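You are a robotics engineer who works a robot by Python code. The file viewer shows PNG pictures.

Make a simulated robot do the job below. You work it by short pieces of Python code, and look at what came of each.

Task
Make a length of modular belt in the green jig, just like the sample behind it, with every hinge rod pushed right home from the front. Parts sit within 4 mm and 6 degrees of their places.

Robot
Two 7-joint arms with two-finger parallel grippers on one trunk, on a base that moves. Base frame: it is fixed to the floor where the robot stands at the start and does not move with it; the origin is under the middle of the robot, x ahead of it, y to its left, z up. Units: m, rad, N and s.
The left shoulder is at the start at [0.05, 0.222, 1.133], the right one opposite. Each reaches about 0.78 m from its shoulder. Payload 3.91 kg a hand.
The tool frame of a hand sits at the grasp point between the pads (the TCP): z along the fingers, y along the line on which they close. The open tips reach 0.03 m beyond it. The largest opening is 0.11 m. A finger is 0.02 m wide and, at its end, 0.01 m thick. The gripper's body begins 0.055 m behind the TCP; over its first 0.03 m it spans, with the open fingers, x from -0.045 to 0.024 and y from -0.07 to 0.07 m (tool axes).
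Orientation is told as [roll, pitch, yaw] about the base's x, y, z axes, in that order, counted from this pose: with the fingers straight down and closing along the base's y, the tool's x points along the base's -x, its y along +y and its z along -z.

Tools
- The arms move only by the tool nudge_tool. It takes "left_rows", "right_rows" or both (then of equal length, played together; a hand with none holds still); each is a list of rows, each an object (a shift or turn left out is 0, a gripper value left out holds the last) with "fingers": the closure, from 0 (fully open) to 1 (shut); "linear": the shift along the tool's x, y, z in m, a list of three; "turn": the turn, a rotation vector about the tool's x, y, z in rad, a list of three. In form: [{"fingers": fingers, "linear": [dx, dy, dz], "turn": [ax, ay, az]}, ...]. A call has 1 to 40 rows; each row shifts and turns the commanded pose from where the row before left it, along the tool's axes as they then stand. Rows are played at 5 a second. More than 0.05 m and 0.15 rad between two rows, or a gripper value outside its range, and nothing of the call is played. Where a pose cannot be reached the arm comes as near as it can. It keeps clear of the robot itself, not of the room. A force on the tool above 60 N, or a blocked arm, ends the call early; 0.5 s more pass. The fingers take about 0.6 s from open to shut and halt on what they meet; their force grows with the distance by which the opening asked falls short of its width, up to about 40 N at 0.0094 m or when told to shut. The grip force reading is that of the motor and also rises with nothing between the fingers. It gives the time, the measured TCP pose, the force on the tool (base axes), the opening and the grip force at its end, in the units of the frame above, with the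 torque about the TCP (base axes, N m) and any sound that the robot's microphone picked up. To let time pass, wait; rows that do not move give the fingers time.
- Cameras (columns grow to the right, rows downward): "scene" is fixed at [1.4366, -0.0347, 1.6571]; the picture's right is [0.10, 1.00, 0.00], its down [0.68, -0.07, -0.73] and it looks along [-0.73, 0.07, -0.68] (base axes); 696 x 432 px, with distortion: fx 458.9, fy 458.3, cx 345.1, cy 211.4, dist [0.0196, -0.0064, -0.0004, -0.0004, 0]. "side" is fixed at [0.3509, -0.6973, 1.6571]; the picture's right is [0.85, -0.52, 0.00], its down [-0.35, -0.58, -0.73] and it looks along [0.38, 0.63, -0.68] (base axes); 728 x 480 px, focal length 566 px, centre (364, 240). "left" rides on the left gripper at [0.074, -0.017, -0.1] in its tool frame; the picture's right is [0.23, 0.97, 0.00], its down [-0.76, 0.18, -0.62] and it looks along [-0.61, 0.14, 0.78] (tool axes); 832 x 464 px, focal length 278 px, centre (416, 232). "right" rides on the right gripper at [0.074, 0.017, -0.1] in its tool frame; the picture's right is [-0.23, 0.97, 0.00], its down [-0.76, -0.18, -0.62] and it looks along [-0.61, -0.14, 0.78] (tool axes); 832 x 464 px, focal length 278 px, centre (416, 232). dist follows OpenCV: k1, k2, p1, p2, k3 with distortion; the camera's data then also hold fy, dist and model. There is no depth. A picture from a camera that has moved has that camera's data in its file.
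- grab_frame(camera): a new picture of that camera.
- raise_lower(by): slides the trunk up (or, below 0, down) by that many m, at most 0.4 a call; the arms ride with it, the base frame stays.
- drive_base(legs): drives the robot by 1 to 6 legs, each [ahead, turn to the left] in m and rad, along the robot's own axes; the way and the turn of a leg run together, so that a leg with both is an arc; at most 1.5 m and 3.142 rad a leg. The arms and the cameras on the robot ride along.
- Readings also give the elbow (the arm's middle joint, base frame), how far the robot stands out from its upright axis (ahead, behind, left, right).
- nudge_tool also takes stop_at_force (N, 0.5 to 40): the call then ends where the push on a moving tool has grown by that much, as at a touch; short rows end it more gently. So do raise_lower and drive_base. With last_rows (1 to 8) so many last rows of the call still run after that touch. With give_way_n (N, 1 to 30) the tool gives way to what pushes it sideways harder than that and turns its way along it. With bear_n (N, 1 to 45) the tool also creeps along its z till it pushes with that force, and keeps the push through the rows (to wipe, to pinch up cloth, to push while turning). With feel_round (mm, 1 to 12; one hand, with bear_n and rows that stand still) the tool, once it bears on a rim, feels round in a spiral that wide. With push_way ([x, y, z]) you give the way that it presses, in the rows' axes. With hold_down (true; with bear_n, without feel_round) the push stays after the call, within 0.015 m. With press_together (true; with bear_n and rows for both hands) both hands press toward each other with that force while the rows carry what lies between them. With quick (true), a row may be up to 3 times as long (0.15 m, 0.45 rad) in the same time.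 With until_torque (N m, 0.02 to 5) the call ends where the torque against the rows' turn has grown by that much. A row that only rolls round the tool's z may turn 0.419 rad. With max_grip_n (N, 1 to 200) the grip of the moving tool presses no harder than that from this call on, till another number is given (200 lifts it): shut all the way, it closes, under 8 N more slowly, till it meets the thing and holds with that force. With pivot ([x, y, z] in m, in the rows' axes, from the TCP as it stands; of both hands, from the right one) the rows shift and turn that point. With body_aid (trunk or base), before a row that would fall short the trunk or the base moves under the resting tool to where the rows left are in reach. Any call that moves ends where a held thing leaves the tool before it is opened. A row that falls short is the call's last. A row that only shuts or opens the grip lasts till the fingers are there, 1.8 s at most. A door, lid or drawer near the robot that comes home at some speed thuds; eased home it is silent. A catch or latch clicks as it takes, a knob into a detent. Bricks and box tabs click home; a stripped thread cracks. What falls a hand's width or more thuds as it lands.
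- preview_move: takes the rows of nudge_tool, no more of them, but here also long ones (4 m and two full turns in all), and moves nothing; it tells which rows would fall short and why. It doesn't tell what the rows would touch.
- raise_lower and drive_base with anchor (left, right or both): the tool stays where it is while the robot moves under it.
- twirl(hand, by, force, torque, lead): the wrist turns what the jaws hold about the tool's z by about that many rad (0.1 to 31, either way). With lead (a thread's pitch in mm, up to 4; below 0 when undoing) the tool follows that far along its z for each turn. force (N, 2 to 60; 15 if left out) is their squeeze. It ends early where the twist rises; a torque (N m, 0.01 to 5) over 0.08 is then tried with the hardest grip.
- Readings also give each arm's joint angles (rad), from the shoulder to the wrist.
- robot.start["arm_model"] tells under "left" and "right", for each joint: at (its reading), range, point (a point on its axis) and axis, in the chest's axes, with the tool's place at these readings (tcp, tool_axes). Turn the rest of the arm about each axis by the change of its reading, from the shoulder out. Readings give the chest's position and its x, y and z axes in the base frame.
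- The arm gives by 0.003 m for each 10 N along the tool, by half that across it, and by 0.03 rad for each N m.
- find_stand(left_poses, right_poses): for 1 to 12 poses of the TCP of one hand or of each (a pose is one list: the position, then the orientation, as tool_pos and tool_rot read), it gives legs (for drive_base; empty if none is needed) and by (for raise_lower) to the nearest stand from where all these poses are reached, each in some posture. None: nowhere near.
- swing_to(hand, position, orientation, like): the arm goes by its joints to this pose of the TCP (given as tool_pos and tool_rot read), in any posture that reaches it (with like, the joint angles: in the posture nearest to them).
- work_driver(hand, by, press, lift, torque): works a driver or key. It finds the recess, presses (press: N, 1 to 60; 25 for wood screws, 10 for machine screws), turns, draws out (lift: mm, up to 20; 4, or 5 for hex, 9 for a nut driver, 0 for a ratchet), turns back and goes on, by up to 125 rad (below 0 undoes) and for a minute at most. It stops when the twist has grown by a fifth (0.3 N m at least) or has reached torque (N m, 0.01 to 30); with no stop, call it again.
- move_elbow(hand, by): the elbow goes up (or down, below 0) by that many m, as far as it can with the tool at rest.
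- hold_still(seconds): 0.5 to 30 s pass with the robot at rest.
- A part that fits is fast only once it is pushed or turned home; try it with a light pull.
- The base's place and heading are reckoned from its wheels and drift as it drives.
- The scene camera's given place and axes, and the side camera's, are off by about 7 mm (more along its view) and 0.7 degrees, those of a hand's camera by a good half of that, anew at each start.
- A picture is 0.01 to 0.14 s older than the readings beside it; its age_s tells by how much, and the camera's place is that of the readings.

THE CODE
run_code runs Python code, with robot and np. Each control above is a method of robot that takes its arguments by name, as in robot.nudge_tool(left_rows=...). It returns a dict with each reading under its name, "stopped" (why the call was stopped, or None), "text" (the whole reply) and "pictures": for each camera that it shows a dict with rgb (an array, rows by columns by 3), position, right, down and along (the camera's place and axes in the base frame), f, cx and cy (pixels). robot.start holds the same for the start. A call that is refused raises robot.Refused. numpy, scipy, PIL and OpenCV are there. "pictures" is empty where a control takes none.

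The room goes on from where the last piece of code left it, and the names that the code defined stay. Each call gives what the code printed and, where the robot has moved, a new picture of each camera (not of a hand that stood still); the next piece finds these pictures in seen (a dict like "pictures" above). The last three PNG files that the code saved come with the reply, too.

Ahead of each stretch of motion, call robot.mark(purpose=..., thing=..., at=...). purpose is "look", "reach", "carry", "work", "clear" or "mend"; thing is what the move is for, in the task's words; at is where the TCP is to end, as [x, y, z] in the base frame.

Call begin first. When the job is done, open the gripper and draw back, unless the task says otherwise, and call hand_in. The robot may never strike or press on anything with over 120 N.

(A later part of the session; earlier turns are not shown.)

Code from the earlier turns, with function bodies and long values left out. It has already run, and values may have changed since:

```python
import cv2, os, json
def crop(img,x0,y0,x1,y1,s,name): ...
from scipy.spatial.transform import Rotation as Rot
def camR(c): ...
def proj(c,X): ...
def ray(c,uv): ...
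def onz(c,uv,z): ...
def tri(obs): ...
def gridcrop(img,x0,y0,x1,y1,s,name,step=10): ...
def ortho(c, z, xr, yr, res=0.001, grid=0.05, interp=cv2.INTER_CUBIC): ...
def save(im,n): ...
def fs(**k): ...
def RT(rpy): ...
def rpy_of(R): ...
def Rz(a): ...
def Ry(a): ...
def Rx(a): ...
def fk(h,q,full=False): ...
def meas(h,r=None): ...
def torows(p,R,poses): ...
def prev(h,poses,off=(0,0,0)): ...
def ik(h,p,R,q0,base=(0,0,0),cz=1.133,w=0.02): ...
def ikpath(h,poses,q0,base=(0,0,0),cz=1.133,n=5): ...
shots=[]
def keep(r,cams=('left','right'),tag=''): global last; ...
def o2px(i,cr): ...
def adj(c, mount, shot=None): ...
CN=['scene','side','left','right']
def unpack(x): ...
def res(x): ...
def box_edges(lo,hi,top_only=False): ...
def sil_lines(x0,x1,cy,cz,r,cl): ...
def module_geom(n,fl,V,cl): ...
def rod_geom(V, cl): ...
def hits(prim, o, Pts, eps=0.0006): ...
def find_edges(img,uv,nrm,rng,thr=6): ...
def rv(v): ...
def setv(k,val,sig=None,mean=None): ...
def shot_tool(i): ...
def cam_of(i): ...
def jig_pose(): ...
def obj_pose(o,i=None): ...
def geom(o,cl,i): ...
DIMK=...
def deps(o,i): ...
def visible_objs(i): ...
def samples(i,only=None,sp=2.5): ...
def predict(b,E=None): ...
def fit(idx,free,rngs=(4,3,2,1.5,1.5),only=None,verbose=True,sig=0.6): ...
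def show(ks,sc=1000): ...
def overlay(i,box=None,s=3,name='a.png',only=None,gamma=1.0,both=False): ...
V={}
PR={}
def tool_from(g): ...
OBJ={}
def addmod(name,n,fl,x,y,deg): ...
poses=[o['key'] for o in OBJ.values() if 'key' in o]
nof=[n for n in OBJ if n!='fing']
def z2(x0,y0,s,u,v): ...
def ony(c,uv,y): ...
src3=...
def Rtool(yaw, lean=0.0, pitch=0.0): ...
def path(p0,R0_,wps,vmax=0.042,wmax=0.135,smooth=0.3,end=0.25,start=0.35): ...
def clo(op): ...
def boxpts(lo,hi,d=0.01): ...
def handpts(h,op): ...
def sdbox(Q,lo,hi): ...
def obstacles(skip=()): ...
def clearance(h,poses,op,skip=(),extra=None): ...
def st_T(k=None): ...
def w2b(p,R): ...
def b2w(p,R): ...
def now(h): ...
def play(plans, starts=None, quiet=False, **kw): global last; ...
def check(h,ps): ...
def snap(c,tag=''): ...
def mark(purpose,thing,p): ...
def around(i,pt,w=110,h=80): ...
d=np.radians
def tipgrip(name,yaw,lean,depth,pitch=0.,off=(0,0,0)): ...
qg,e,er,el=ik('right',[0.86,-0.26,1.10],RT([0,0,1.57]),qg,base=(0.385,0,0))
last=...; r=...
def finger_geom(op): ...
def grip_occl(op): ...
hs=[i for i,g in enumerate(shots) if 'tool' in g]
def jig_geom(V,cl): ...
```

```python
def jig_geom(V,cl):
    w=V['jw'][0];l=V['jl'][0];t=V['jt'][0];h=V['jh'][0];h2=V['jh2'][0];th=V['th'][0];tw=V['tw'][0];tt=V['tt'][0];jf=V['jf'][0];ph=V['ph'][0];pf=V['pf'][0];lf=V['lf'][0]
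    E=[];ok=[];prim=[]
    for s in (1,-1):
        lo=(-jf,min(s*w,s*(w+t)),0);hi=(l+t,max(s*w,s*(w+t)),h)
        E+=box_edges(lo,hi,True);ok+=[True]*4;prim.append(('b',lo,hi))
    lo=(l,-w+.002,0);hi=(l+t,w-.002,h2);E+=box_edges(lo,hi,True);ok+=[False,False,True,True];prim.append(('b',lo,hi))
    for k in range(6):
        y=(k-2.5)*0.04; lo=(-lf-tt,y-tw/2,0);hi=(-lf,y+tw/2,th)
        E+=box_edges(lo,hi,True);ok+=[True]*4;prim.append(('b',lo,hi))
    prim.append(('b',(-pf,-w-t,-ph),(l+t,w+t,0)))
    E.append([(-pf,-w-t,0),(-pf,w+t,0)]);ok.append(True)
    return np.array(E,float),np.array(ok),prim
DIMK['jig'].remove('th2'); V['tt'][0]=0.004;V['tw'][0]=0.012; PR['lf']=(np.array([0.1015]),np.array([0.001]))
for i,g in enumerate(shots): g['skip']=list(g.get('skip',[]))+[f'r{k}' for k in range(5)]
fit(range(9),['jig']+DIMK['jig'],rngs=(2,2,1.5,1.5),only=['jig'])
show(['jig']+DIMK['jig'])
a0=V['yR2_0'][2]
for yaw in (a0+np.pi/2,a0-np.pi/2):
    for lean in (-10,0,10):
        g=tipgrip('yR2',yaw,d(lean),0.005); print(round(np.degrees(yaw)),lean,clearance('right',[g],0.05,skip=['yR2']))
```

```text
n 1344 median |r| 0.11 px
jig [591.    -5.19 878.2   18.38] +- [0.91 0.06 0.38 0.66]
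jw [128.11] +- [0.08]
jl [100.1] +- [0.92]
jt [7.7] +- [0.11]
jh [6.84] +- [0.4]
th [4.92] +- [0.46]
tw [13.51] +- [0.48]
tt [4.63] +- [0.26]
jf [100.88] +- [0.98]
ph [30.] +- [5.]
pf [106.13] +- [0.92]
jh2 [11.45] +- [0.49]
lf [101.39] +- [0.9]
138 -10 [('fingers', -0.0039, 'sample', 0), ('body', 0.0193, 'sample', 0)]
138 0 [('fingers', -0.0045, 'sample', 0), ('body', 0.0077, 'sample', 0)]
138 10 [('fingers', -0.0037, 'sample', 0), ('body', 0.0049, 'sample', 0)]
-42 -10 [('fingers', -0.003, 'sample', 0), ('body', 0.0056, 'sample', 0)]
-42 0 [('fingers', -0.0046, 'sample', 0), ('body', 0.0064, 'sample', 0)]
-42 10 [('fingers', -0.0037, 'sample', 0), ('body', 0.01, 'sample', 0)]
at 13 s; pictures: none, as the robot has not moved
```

```python
cS,cD=cam_of(0),cam_of(1)
print('board top R',tri([(cS,z2(140,160,3,308,513)),(cD,z2(370,70,5,912,388))]),tri([(cS,z2(140,160,3,913,458)),(cD,z2(370,70,5,390,52))]))
print('board bot R',tri([(cam_of(8),z2(260,0,3,333,592)),(cD,z2(370,70,5,503,985)),(cam_of(5),z2(280,0,3,510,768))]))
print('yellow corner',tri([(cam_of(8),z2(260,0,3,352,686)),(cD,z2(370,70,5,452,880))]))
_,pb,Rb,_,_=obstacles()[0]
def onb(c,uv,n):
    dd=ray(c,uv); t=(n-(c['position']-pb)@Rb[:,2])/(dd@Rb[:,2]); return (c['position']+t*dd-pb)@Rb
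for nm,uv in(('front right',(452,880)),('knuckle',(541,825)),('back right',(783,462)),('front left',(115,563)),('clamp',(641,640)),('clamp2',(635,758))): print(nm,onb(cD,z2(370,70,5,*uv),0.015))
# the sample, seen square on
us=np.arange(0.26,-0.01,-0.0003); ys=np.arange(0.16,-0.16,-0.0003); U,Y=np.meshgrid(us,ys,indexing='ij')
uv=proj(cD,np.stack([U,Y,np.full_like(U,0.015)],-1)@Rb.T+pb).astype(np.float32)
im=cv2.remap(cD['rgb'],uv[...,0],uv[...,1],cv2.INTER_CUBIC); save((255*(im/255.)**0.7).astype(np.uint8),'a.png')
```

```text
board top R (array([ 1.0668, -0.1456,  1.0793]), [array([ 0.2, -0.1]), array([0.2, 0.1])]) (array([1.0613, 0.1521, 1.0776]), [array([-0.1,  0.1]), array([-0.1, -0.1])])
board bot R (array([ 0.9143, -0.1477,  0.8575]), [array([ 0., -0.]), array([-0.3,  0.6]), array([0.3, 0.6])])
yellow corner (array([ 0.9125, -0.1135,  0.8886]), [array([-0.1, -0.2]), array([-0.1, -0.1])])
front right [ 0.0246 -0.1149  0.015 ]
knuckle [ 0.065  -0.1347  0.015 ]
back right [ 0.226  -0.1353  0.015 ]
front left [0.0265 0.1203 0.015 ]
clamp [ 0.144  -0.1266  0.015 ]
clamp2 [ 0.1082 -0.1525  0.015 ]
at 13 s; pictures: a.png
```

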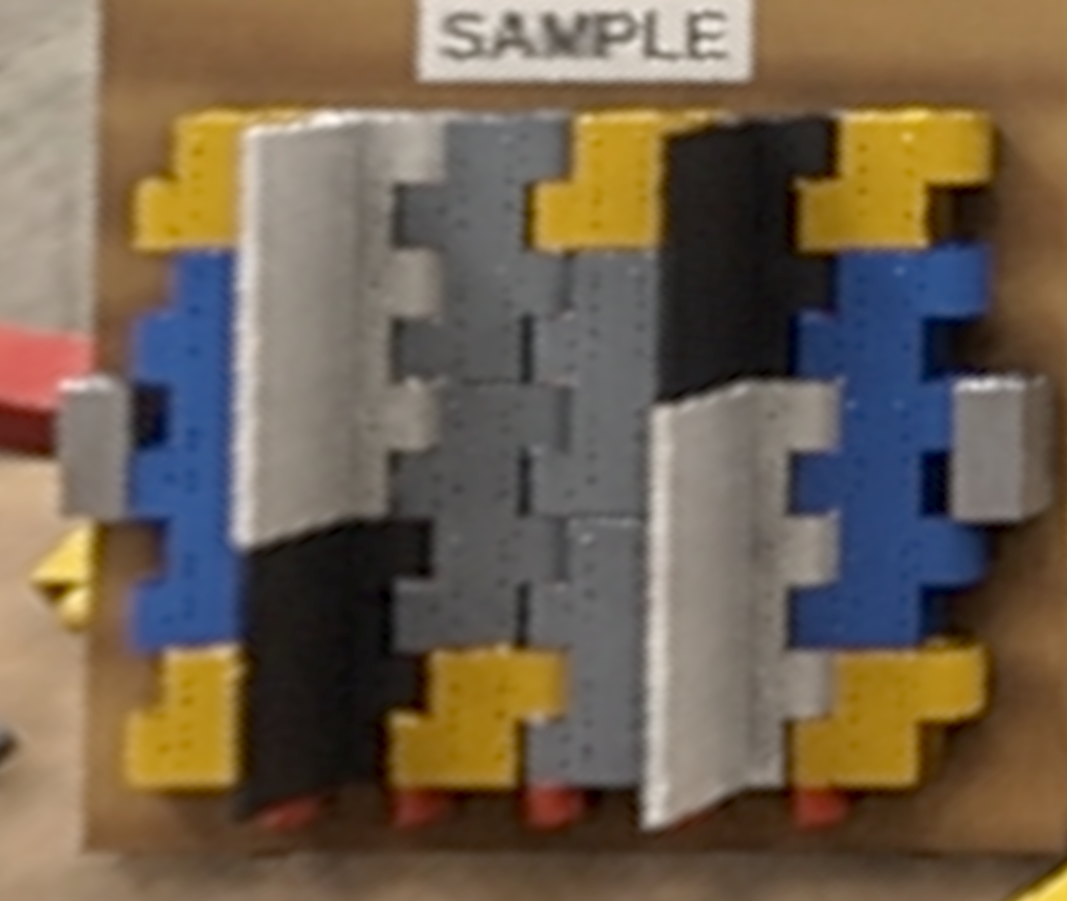

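```python
src3=src3.replace("ob.append(('sample',pb,Rb,(0.005,-0.142,0),(0.228,0.142,0.022)))","ob.append(('sample',pb,Rb,(0.023,-0.134,0),(0.228,0.13,0.017)));ob.append(('sample',pb,Rb,(0.009,-0.092,0),(0.03,0.088,0.016)));ob.append(('sample',pb,Rb,(0.1,-0.15,0),(0.15,0.15,0.022)))").replace("pb=np.array([0.912,0.004,0.856])","pb=np.array([0.9118,0.003,0.857])").replace("u=np.array([0.1492,0.0026,0.2235])","u=np.array([0.152,0.0027,0.2215])").replace("(-0.003,-0.151,-0.01),(0.27,0.151,0.002)","(-0.001,-0.151,-0.01),(0.27,0.151,0.001)").replace("(0.015,yy-.004,0)","(0.023,yy-.006,0)")
open('mot.py','w').write(src3); exec(src3)
for yaw in (a0+np.pi/2,):
    for lean in (-10,-6,0):
        g=tipgrip('yR2',yaw,d(lean),0.005); print(round(np.degrees(yaw)),lean,clearance('right',[g],0.05,skip=['yR2']))
g=tipgrip('yR2',a0+np.pi/2,d(-6),0.0055)
hov=g[0]-g[1][:,2]*0.028+np.array([-0.004,-0.004,0])
p,R=now('right')
ps=path(p,R,[(hov+np.array([-0.03,-0.03,0.06]),g[1]),(hov,g[1])])
print(len(ps),clearance('right',ps,0.05),check('right',ps))
```

```text
138 -10 [('fingers', 0.0043, 'board', 0), ('body', 0.0246, 'sample', 0)]
138 -6 [('fingers', 0.0034, 'board', 0), ('body', 0.0201, 'sample', 0)]
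138 0 [('fingers', 0.0021, 'board', 0), ('body', 0.0148, 'sample', 0)]
11 [('fingers', 0.0168, 'sample', 10), ('body', 0.0357, 'sample', 10)] every row is in reach
at 13 s; pictures: scene, side
```

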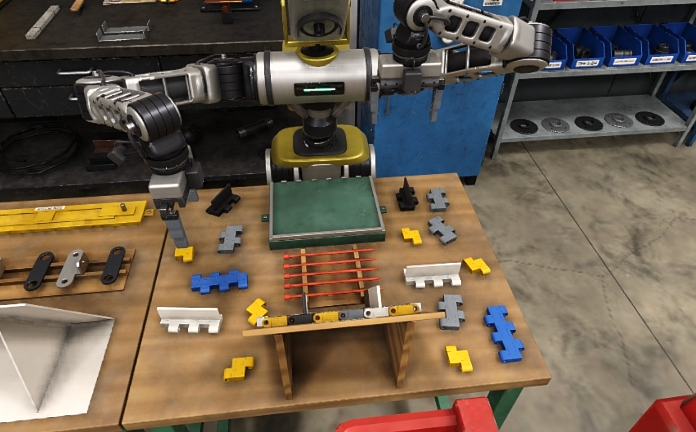

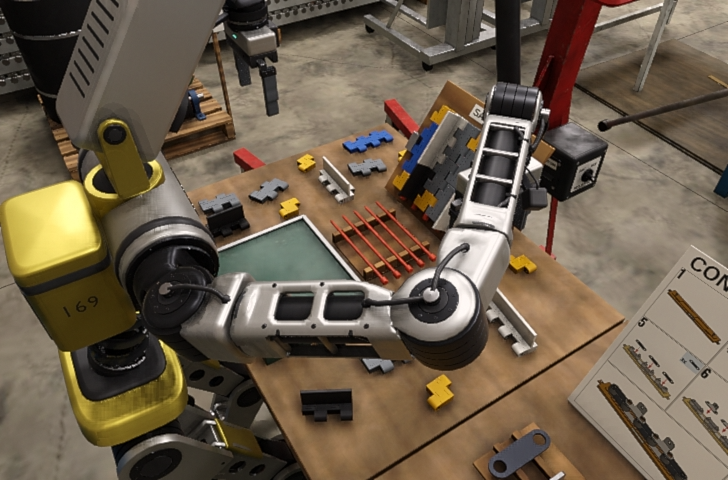

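```python
def withf(ps,op,frm=0):
    for k in range(frm,len(ps)): ps[k][2]=clo(op)
    return ps
g=tipgrip('yR2',a0+np.pi/2,0,0.0055)
hov=g[0]+np.array([-0.006,-0.006,0.024])
ps=withf(path(*now('right'),[(hov+np.array([-0.03,-0.03,0.06]),g[1]),(hov,g[1])]),0.052)
print(clearance('right',ps,0.052))
mark('reach','yellow module',g[0])
play({'right':ps})
i=snap('right','hover yR2')
fit([i],[f's{i}'],rngs=(5,3,2,1.5),only=nof); show([f's{i}'])
overlay(i,(230,20,640,300),3.5,'a.png',gamma=0.7)
```

```text
[('fingers', 0.0179, 'sample', 10), ('body', 0.0266, 'sample', 10)]
right t 15.9 rows 11 at [ 0.873  -0.1687  0.9114] err mm [ 0.2 -0.7  0.6] mrad [-5.  0. -0.] F [-0.5, -0.7, 0.6] open 0.0517 grip 0.0 q [1.559, 0.536, -1.644, 1.347, 1.578, -1.494, -1.595] chest z 1.1295
n 611 median |r| 0.31 px
s9 [ 1.04  0.65 -1.3  -1.45  0.87 -0.65] +- [0.9  0.53 0.36 0.06 0.07 0.09]
at 16 s; pictures: scene, right, side, a.png
```

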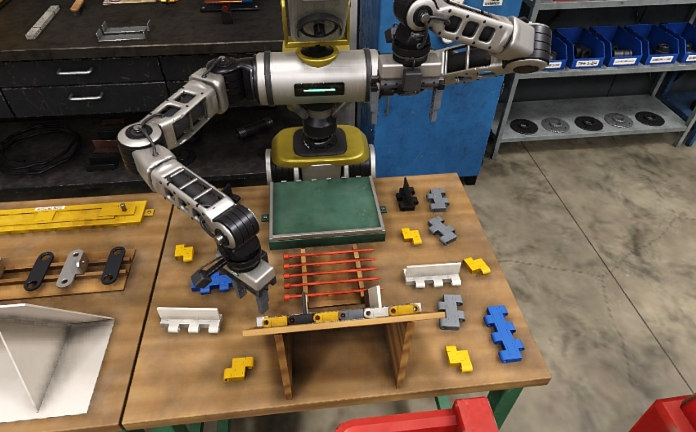

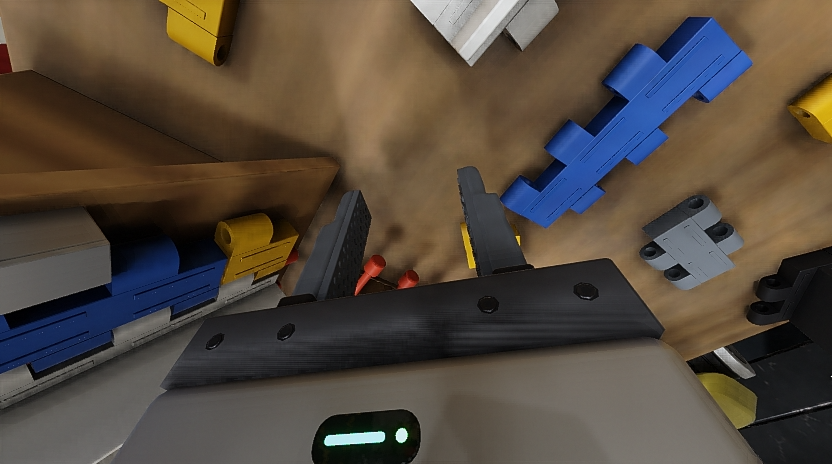

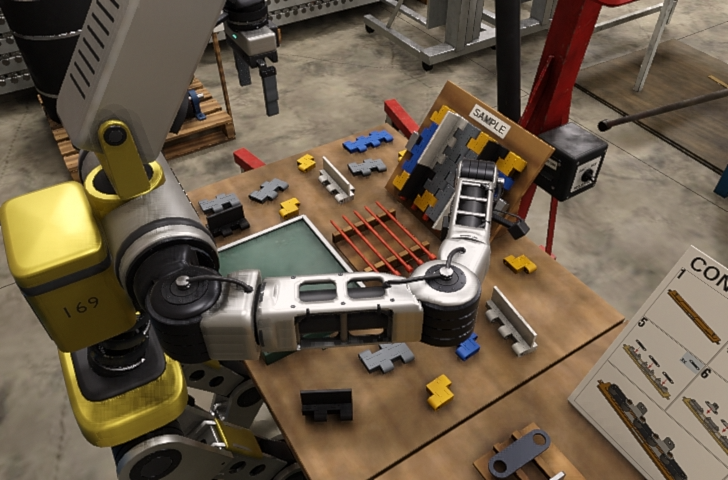

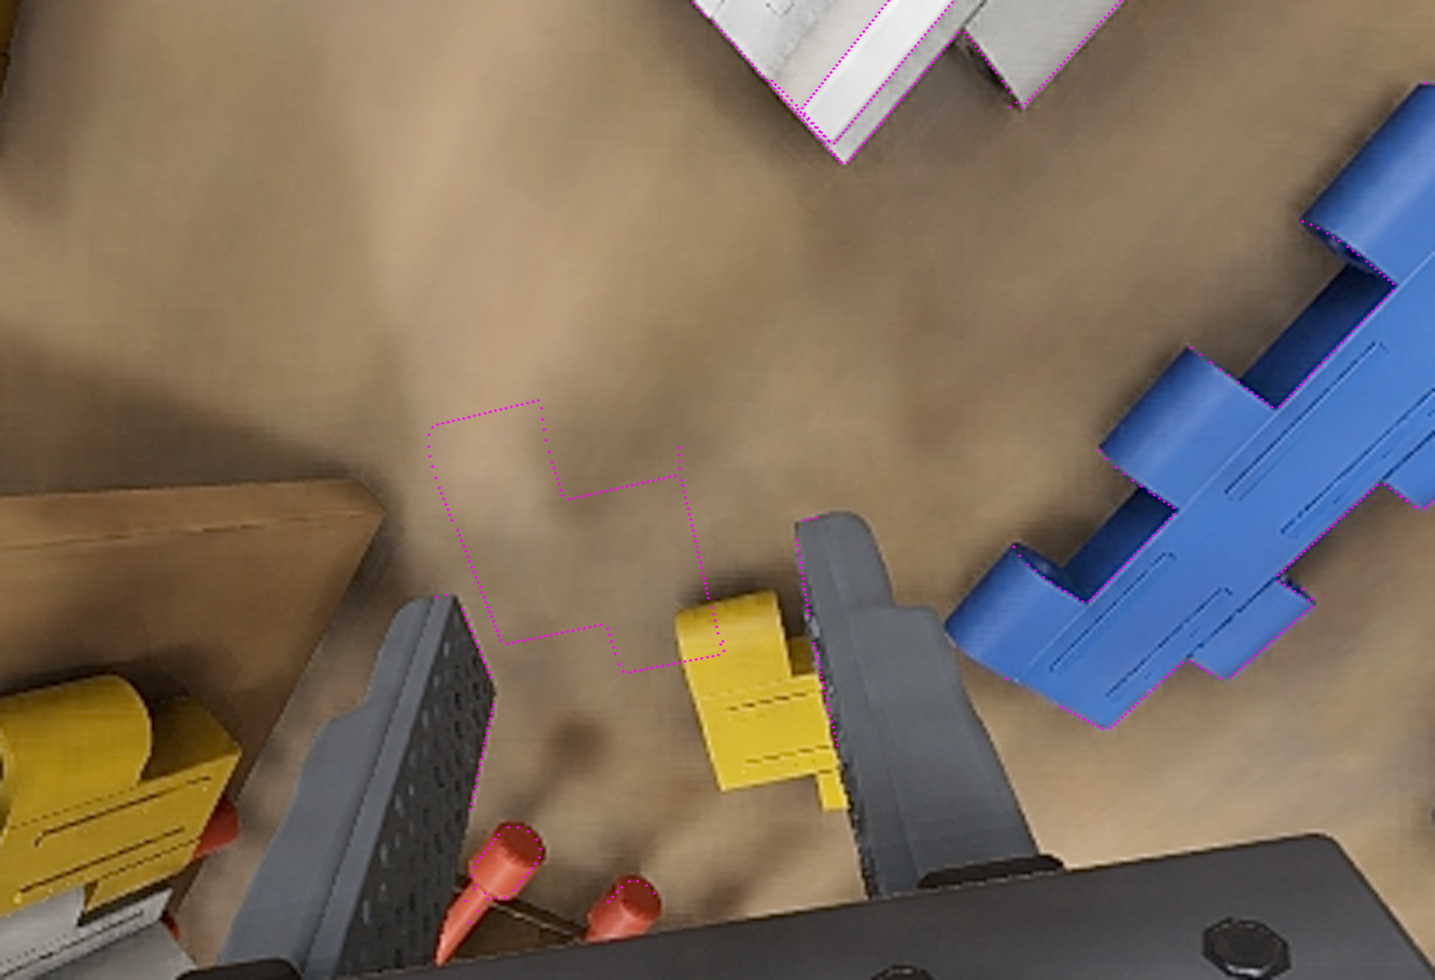

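```python
print(last['text'])
i10=snap('right','yR2 moved')
c=cam_of(9)
print('snap',onz(c,(230+760/3.5,20+730/3.5),0.863),'age',shots[9]['age_s'])
print('seen',onz(c,(490,247),0.863),seen['right']['age_s'])
crop(seen['right']['rgb'],330,130,630,320,4,'a.png')
crop(shots[i10]['rgb'],330,130,630,320,4,'b.png')
i11=snap('left','yR2 moved')
crop(shots[i11]['rgb'],0,0,420,280,3,'c.png')
```

```text
time_s: 15.9
left_tool_pos: [0.6465, 0.1588, 1.1855]
left_tool_rot: [-0.001, -0.002, -0.005]
left_wrist_force: [-0.3, 0.1, 0.5]
left_ft_torque: [-0.03, 0.0, 0.02]
left_opening: 0.1102
left_grasp_force: 0.1
left_joint angles: [2.204, 0.791, -1.4, 1.977, 2.264, -1.918, 1.356]
left_elbow: [0.5737, 0.4151, 1.2647]
right_tool_pos: [0.8711, -0.1692, 0.9114]
right_tool_rot: [0.004, 0.003, 2.399]
right_wrist_force: [-0.5, -0.7, 0.6]
right_ft_torque: [0.0, -0.03, 0.04]
right_opening: 0.0517
right_grasp_force: 0.0
right_joint angles: [1.559, 0.536, -1.644, 1.347, 1.578, -1.494, -1.595]
right_elbow: [0.658, -0.3597, 1.1228]
right joints allow a turn about the tool's z of: [4.538, -1.396]
trunk travel left (down, up): [-0.373, 0.11]
robot x, y, heading: [0.3431, -0.0015, -0.007]
stands out: [0.593, 0.293, 0.483, 0.422]
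chest position: [0.3441, -0.002, 1.1295]
chest axes: [[1.0, -0.0075, 0.0001], [0.0075, 1.0, 0.0], [-0.0001, 0.0, 1.0]]
stops so far: 1
snap [ 0.8312 -0.1506  0.863 ] age 0.024
seen [ 0.7951 -0.1548  0.863 ] 0.025
at 16 s; pictures: a.png, b.png, c.png
```

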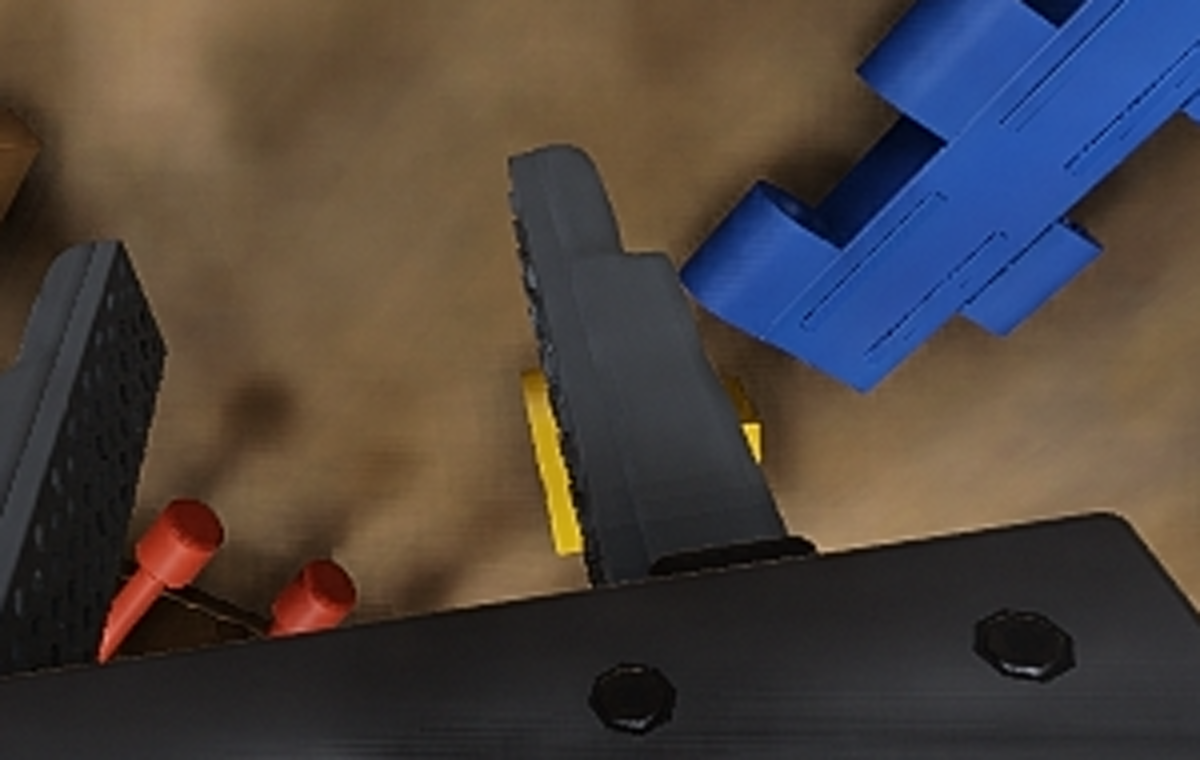

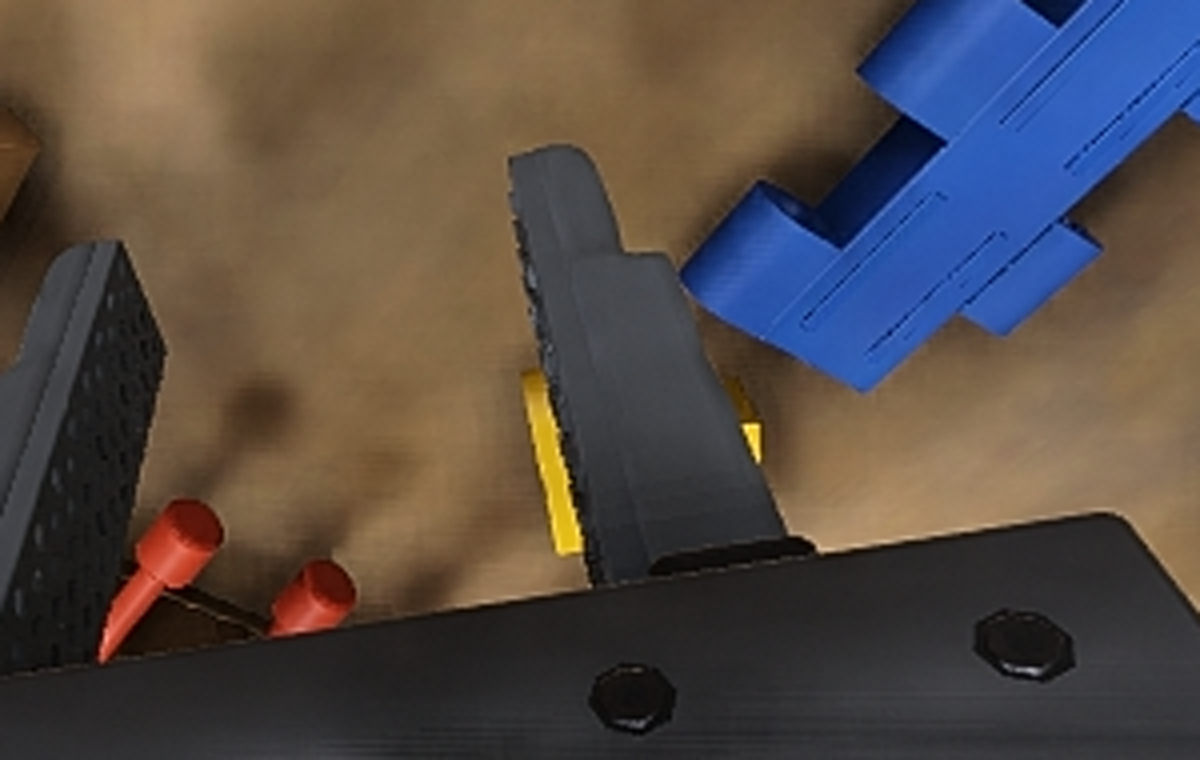

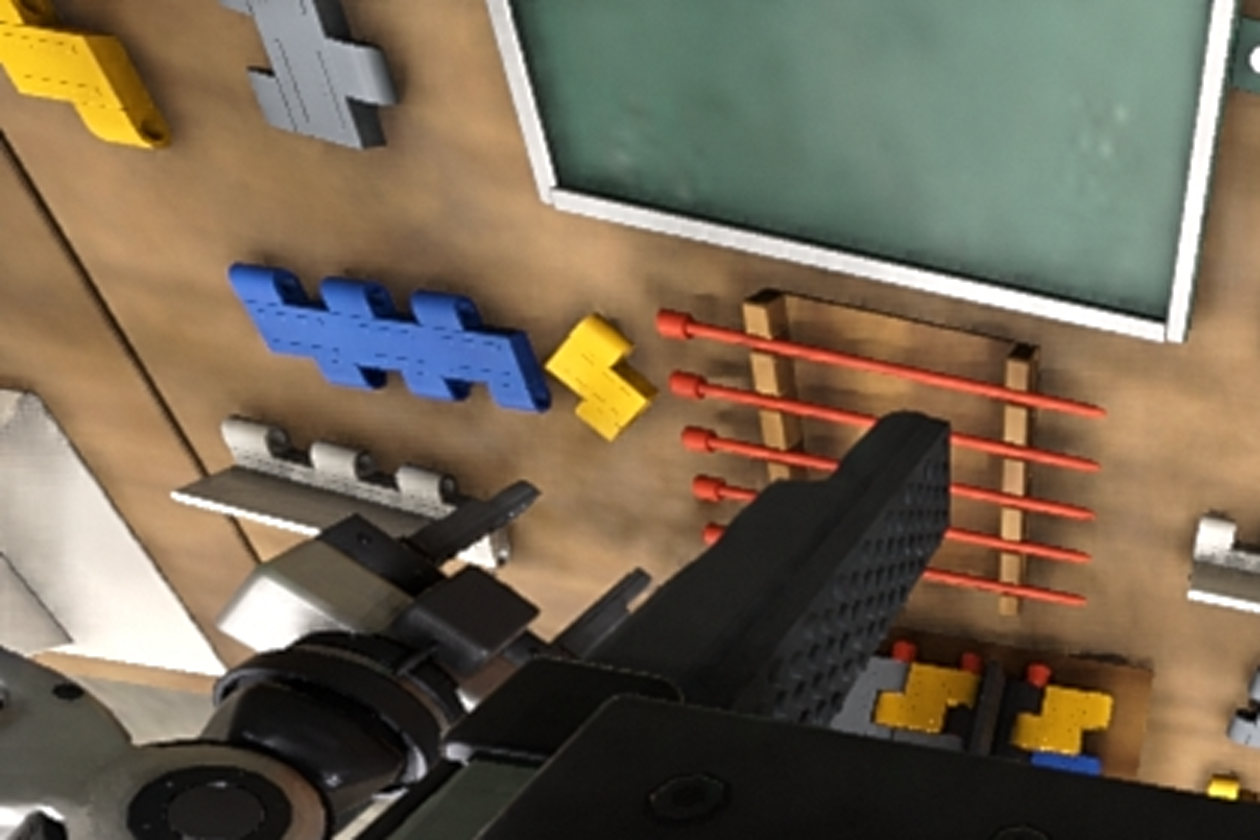

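```python
def newpose(name,fr,val,sig,R=None):
    o=OBJ[name]; n=int(o['key'].split('_')[1])+1; o['key']=f'{name}_{n}'; o['fr']=fr; setv(o['key'],val,sig)
    if R is not None: o['R']=R
    return o['key']
def refresh(*ii):
    for i in ii: shots[i]['objs']=[dict(o) for o in OBJ.values()]
pp_=onz(cam_of(i11),(600/3,378/3),0.863); print(pp_)
newpose('yR2','table',[pp_[0],pp_[1],a0],[0.01,0.01,0.2]); refresh(i10,i11)
RODS=[f'r{k}' for k in range(5)]
shots[9]['skip']=['yR2']+RODS; shots[i10]['skip']=RODS; shots[i11]['skip']=RODS+['wR']
fit([i10,i11],[f's{i10}',f's{i11}','yR2_1'],rngs=(5,4,3,2,1.5),only=nof)
hs=[i for i,g in enumerate(shots) if 'tool' in g and i!=9]
poses=[o['key'] for o in OBJ.values() if 'key' in o and o['kind']=='mod']+['yR2_0']
fit([0,1]+hs,poses+['jig','zt','st0','st2','pp','fw','fz','fo']+['m_'+n for n in CN]+[f's{i}' for i in hs]+DIMK['mod']+DIMK['jig'],rngs=(2,1.5,1.5))
show(['yR2_1','jig','zt','st2','pp','fw','fz','fo','m_left','m_right',f's{i10}']+DIMK['mod'])
print({k[1]:(v[0],round(v[1],2)) for k,v in fit.per.items() if k[0] in(i10,)})
overlay(i10,(480,0,780,300),4,'a.png',gamma=0.7)
overlay(i11,(60,70,260,160),6,'b.png',gamma=0.7)
crop(shots[i10]['rgb'],150,0,260,75,8,'c.png')
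```

```text
[ 0.786  -0.1483  0.863 ]
n 1489 median |r| 0.19 px
n 8913 median |r| 0.14 px
yR2_1 [ 789.42 -151.39  850.78] +- [ 0.68  0.66 10.57]
jig [591.65  -4.98 877.68  18.08] +- [1.05 0.45 0.98 1.28]
zt [848.53] +- [0.93]
st2 [1.82 0.6  0.05] +- [0.6  0.6  1.07]
pp [-389.92 -623.32] +- [169.06 215.98]
fw [10.28 -8.91 -8.89 -0.05] +- [0.48 0.51 0.57 0.24]
fz [30.39] +- [0.65]
fo [0.39] +- [0.2]
m_left [-2.21 -4.46 -5.29 -3.98  3.04  3.23] +- [1.26 1.07 0.9  0.21 0.61 0.68]
m_right [-4.1  -5.7  -2.05  3.48 -3.   -3.75] +- [1.07 0.99 0.92 0.22 0.6  0.7 ]
s10 [ 0.89  0.12 -0.63 -0.45  0.54 -0.33] +- [1.11 0.99 0.96 0.52 0.43 0.39]
T [13.43] +- [0.19]
b [12.3] +- [0.04]
ge [0.6] +- [0.06]
gk [0.36] +- [0.04]
gke [0.4] +- [0.07]
hp [20.1] +- [0.08]
ft [4.57] +- [0.07]
fh [48.31] +- [0.23]
fe [0.83] +- [0.11]
{'yL3': (17, np.float64(0.56)), 'yR1': (17, np.float64(0.23)), 'yR2': (18, np.float64(0.12)), 'yR3': (48, np.float64(0.12)), 'gR': (60, np.float64(0.29)), 'bR': (248, np.float64(0.17)), 'wR': (153, np.float64(0.2)), 'kR': (26, np.float64(0.73)), 'fing': (43, np.float64(0.27))}
at 16 s; pictures: a.png, b.png, c.png
```

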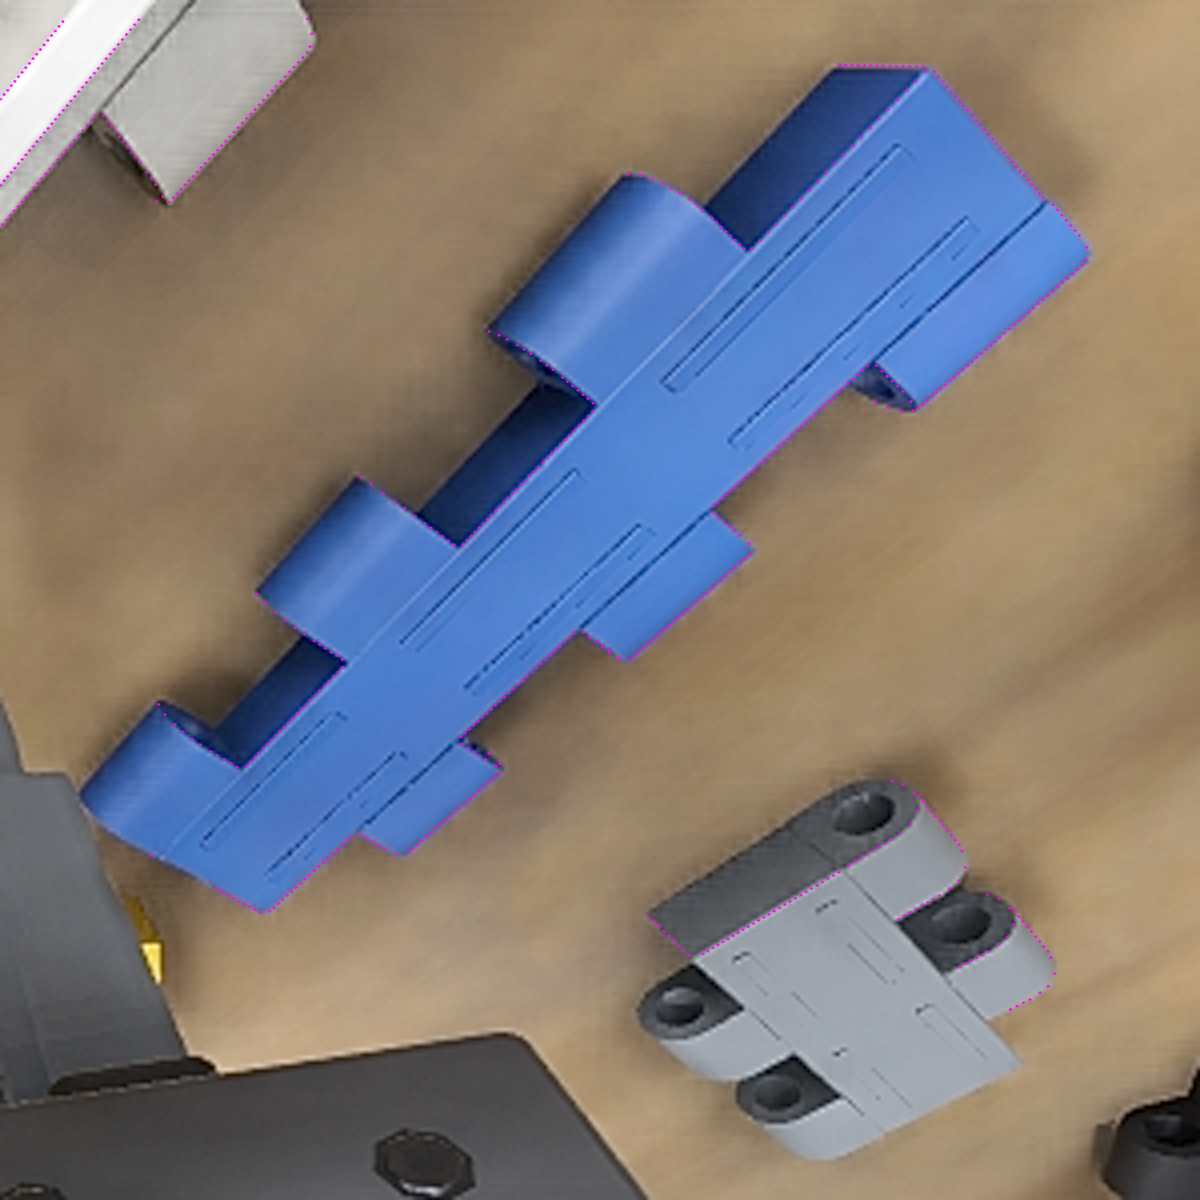

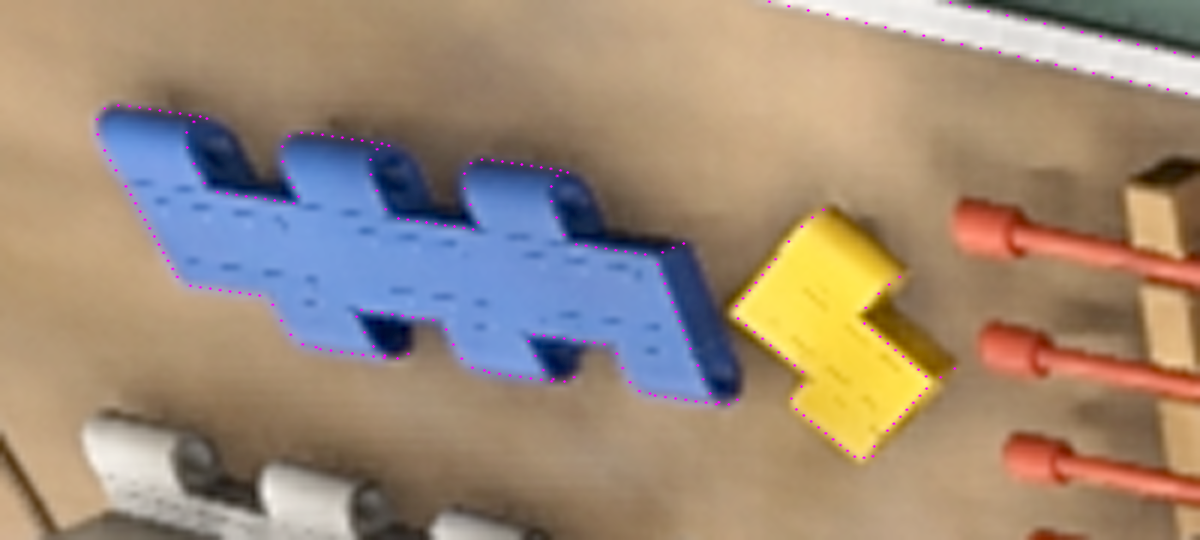

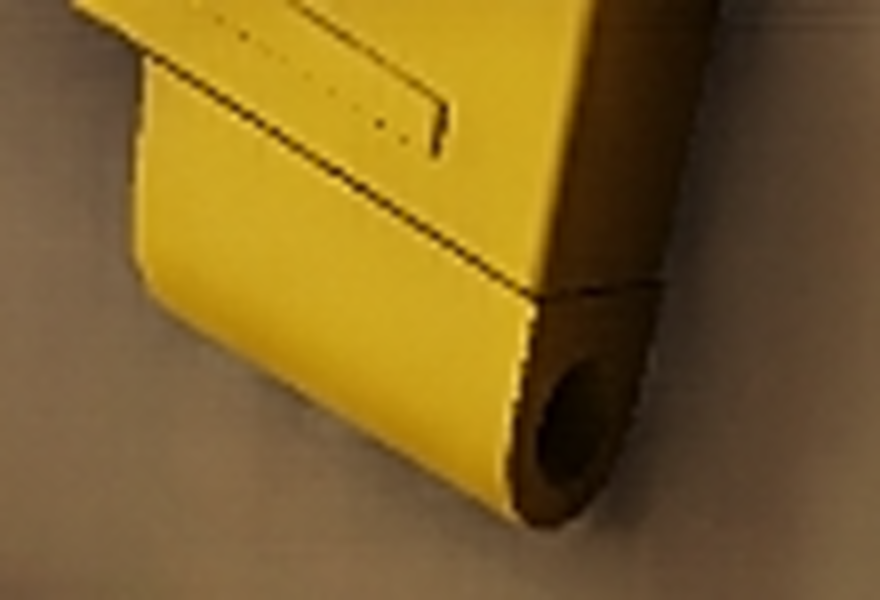

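```python
V['rr'][0]=0.0027;V['hr'][0]=0.0058
a0=V['yR2_1'][2]
g=tipgrip('yR2',a0+np.pi/2,0,0.0055)
print(clearance('right',[g],0.048,skip=['yR2']))
hov=g[0]+np.array([0,0,0.02])
ps=withf(path(*now('right'),[(hov+[0.02,0,0.008],g[1]),(hov,g[1])]),0.048)
c_=clearance('right',ps,0.05);print(c_)
assert c_[0][1]>0.004
mark('reach','yellow module',g[0])
play({'right':ps})
i=snap('right','hover yR2'); shots[i]['skip']=RODS
fit([i],[f's{i}'],rngs=(4,3,2,1.5),only=nof); show([f's{i}']); print(fit.per)
overlay(i,(230,20,640,300),3.5,'a.png',gamma=0.7)
```

```text
[('fingers', 0.0039, 'bR', 0), ('body', 0.0604, 'r1', 0)]
[('fingers', 0.0115, 'r2', 4), ('body', 0.0369, 'sample', 0)]
right t 17.6 rows 5 at [ 0.7893 -0.1529  0.9059] err mm [-0.1 -1.5 -0.6] mrad [ 6. -5. -4.] F [-0.1, 0.3, 0.1] open 0.0473 grip 0.1 q [1.567, 0.679, -1.672, 1.772, 1.546, -1.464, -1.33] chest z 1.129
n 555 median |r| 0.27 px
s12 [-0.79  1.81  0.83 -0.18  0.04  0.18] +- [0.84 0.8  0.43 0.07 0.06 0.12]
{(12, 'yL3'): (8, np.float64(1.05954304430631)), (12, 'yR1'): (4, np.float64(0.5203575026243957)), (12, 'yR2'): (103, np.float64(0.1261477693916692)), (12, 'gR'): (181, np.float64(0.2971695102750958)), (12, 'bL'): (11, np.float64(0.6473488360643298)), (12, 'bR'): (180, np.float64(0.26334847323599)), (12, 'kR'): (68, np.float64(0.31245451234263877))}
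at 18 s; pictures: scene, right, side, a.png
```

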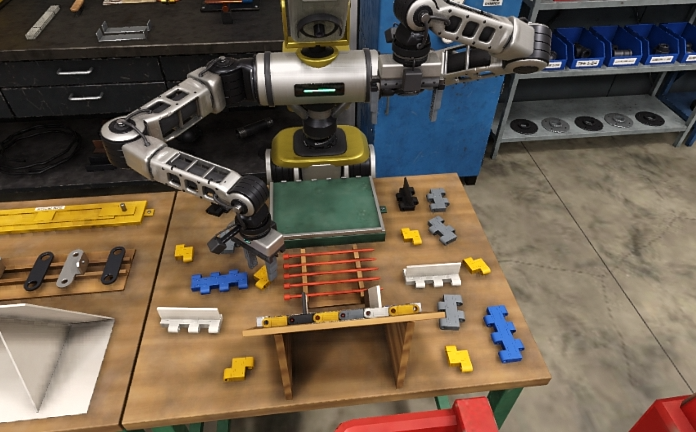

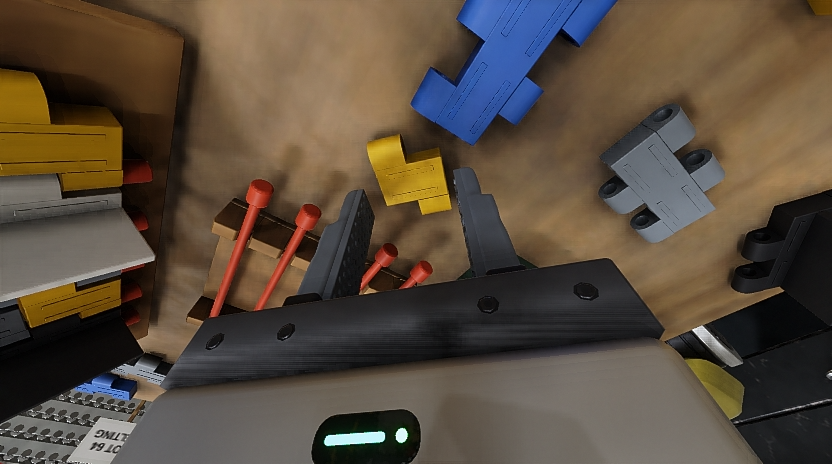

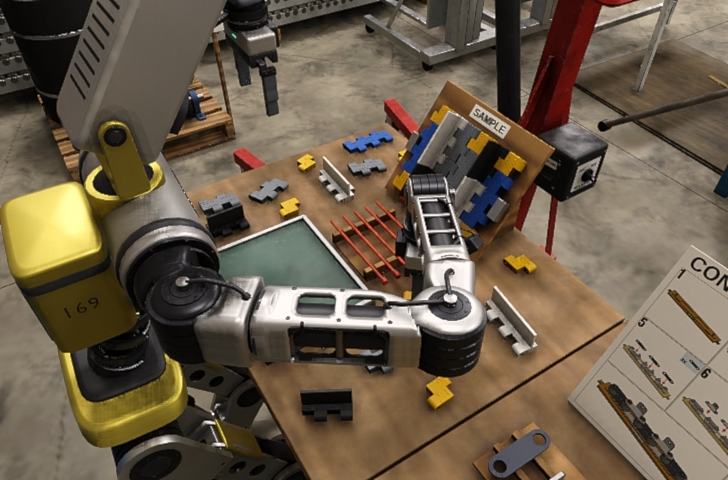

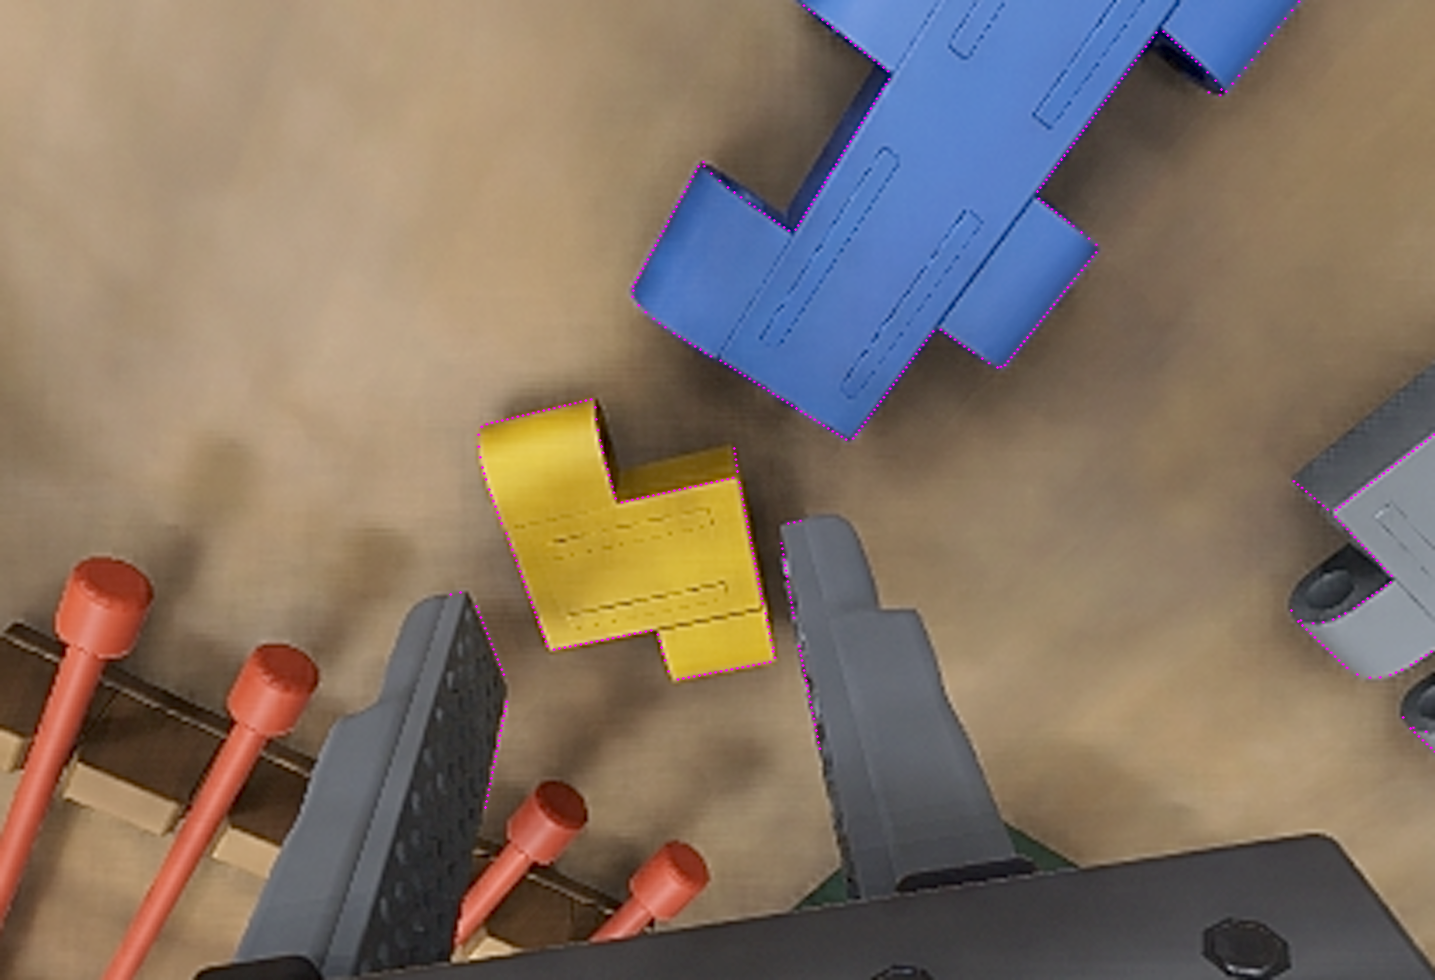

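```python
src4 = r'''
def go(plans,quiet=False,**kw):
    # plans in world frame; rows are counted from the commanded pose
    global last
    n=max(len(v) for v in plans.values()); rows={}
    for h,ps in plans.items():
        p,R=b2w(*CMD[h]); rows[h]=torows(p,R,ps); rows[h]+=[{'linear':[0,0,0]}]*(n-len(ps))
    k=int(np.ceil(n/40)); m=int(np.ceil(n/k))
    for j in range(k):
        r=robot.nudge_tool(**{h+'_rows':v[j*m:(j+1)*m] for h,v in rows.items()},**kw); last=r
        if r['stopped']: print('STOPPED',r['stopped']); break
    extra=[l for l in r['text'].split('\n') if not l.split(':')[0] in r and 'joints allow' not in l]
    if extra: print(extra)
    for h,ps in plans.items():
        CMD[h]=w2b(ps[-1][0],ps[-1][1])
        if 'commanded pose is now the measured' in r['text']: CMD[h]=meas(h)
        p,R=now(h); e=(p-ps[-1][0],Rot.from_matrix(R@ps[-1][1].T).as_rotvec()); LOG.append((h,ps,e,r[h+'_joint angles']))
        if not quiet: print(h,'t',r['time_s'],'rows',n,'at',p,'err mm',np.round(e[0]*1000,1),'mrad',np.round(e[1]*1000),'F',r[h+'_wrist_force'],'open',r[h+'_opening'],'grip',r[h+'_grasp_force'],'q',np.round(r[h+'_joint angles'],2),'cz',r['chest position'][2])
    return r
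def cmdw(h): return b2w(*CMD[h])
def relcmd(h,actual,want):
    # commanded pose that brings the tool from its actual pose to the wanted one
    pc,Rc_=cmdw(h); return pc+(want[0]-actual[0]), want[1]@actual[1].T@Rc_
def slot(x,y):
    p,R=jig_pose(); return p+R@np.array([x,y,0]),R
def hold(name,h,tool):
    # the part now rides in the hand; tool = actual tool pose at the grip
    o=OBJ[name]; p,R=obj_pose(o); pl=tool[1].T@(p-tool[0]); Rl=tool[1].T@R
    return newpose(name,h,np.r_[pl,0,0,0],[0.0015,0.001,0.001,0.02,0.02,0.02],R=Rl)
def inhand(name):
    o=OBJ[name]; v=V[o['key']]; return v[:3],o['R']@rv(v[3:])
def tool_for(name,p,R,nearR=None):
    pl,Rl=inhand(name); best=None
    for k in(0,np.pi):
        Rt=R@Rz(k)@Rl.T; e=Rot.from_matrix(Rt@nearR.T).magnitude()
        if best is None or e<best[0]: best=(e,p-Rt@pl,Rt)
    return best[1],best[2]
def heldpts(name):
    pl,Rl=inhand(name); Q=[]
    for pr in geom(OBJ[name],np.array([0,0,1.]),0)[2]:
        Q.append(boxpts(pr[1],pr[2],0.008) if pr[0]=='b' else boxpts((pr[1],pr[3]-pr[5],pr[4]-pr[5]),(pr[2],pr[3]+pr[5],pr[4]+pr[5]),0.008))
    return np.vstack(Q)@Rl.T+pl
'''
open('mot2.py','w').write(src4); exec(src4); LOG=[]
# commanded poses so far
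r9=shots[9]['r']; m1=b2w(*meas('right',r9))
a00=V['yR2_0'][2]
hov1=(m1[0]-np.array([0.2,-0.7,0.6])*1e-3, rv([0.005,0,0])@m1[1])
CMD={'right':w2b(hov1[0]+hov1[1]@m1[1].T@(hov-m1[0]),hov1[1]@m1[1].T@g[1]),'left':meas('left',shots[7]['r'])}
print('tracking now',(now('right')[0]-cmdw('right')[0])*1000,Rot.from_matrix(now('right')[1]@cmdw('right')[1].T).as_rotvec()*1000)
def bigfit(idx=None,extra=(),rngs=(2,1.5,1.5)):
    idx=idx or [i for i in range(len(shots)) if i!=9 and not shots[i].get('off')]
    hs=[i for i in idx if 'tool' in shots[i]]
    keys=sorted({o['key'] for i in idx for o in visible_objs(i) if 'key' in o and o['name'] not in shots[i].get('skip',())})
    sts=sorted({f"st{shots[i]['stand']}" for i in hs})
    fit(idx,keys+['jig','zt','pp','fw','fz','fo']+sts+['m_'+n for n in CN]+[f's{i}' for i in hs]+DIMK['mod']+DIMK['jig']+list(extra),rngs=rngs)
bigfit(); show(['yR2_1','jig','zt','st2','m_right','s12','T','fw','fz'])
act=shot_tool(12); g=tipgrip('yR2',V['yR2_1'][2]+np.pi/2,0,0.0055,off=(0,0,0)); g=(g[0]-g[1][:,0]*0.0005,g[1])
print('delta',(g[0]-act[0])*1000)
tgt=relcmd('right',act,g)
ps=path(*cmdw('right'),[tgt],vmax=0.012)+[[tgt[0],tgt[1],1.0]]
go({'right':ps},max_grip_n=15)
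i=snap('right','gripped yR2'); shots[i]['skip']=RODS
fit([i],[f's{i}'],rngs=(4,3,2,1.5),only=[n for n in nof if n!='yR2']); t_=shot_tool(i); print('actual-want',(t_[0]-g[0])*1000,Rot.from_matrix(t_[1]@g[1].T).as_rotvec()*1000)
k=hold('yR2','right',t_); refresh(i); v0=V[k].copy(); fit([i],[k],rngs=(3,2,1.5),only=['yR2']); show([k]); print(v0*1000,rpy_of(inhand('yR2')[1]))
overlay(i,(300,100,540,280),5,'a.png',gamma=0.7)
```

```text
tracking now [ 0.1086 -2.2188 -0.0478] [ 1.005 -5.277 -3.541]
n 9497 median |r| 0.15 px
yR2_1 [ 789.3  -151.33  853.57] +- [0.5  0.51 4.99]
jig [591.67  -4.96 877.82  18.04] +- [1.04 0.45 0.93 1.28]
zt [848.67] +- [0.87]
st2 [1.76 0.6  0.14] +- [0.58 0.57 1.02]
m_right [-4.42 -5.43 -1.8   3.48 -2.91 -3.82] +- [0.97 0.93 0.89 0.2  0.57 0.65]
s12 [-0.66  1.27  0.62 -0.14  0.04  0.2 ] +- [1.01 1.   0.88 0.42 0.36 0.34]
T [13.4] +- [0.18]
fw [10.2  -9.02 -8.9  -0.12] +- [0.44 0.46 0.5  0.21]
fz [30.41] +- [0.65]
delta [  0.0873   0.1747 -19.7558]
right t 20.0 rows 5 at [ 0.7915 -0.1503  0.8849] err mm [ 2.2  0.2 -1.3] mrad [ 2. -1. -0.] F [0.3, -0.2, -0.7] open 0.0383 grip 11.7 q [ 1.53  0.66 -1.69  1.75  1.52 -1.44 -1.34] cz 1.129
n 377 median |r| 0.25 px
actual-want [ 1.1355  0.8188 -1.0582] [0.9485 4.5047 2.9494]
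n 77 median |r| 0.09 px
yR2_2 [ 0.19 -0.06 36.89  6.54  4.75  4.83] +- [ 0.35  0.27  0.52  9.45 13.79  7.05]
[ 0.3266  1.2814 36.8395  0.      0.      0.    ] [-0.0025  0.0025  1.5689]
at 20 s; pictures: scene, right, side, a.png
```

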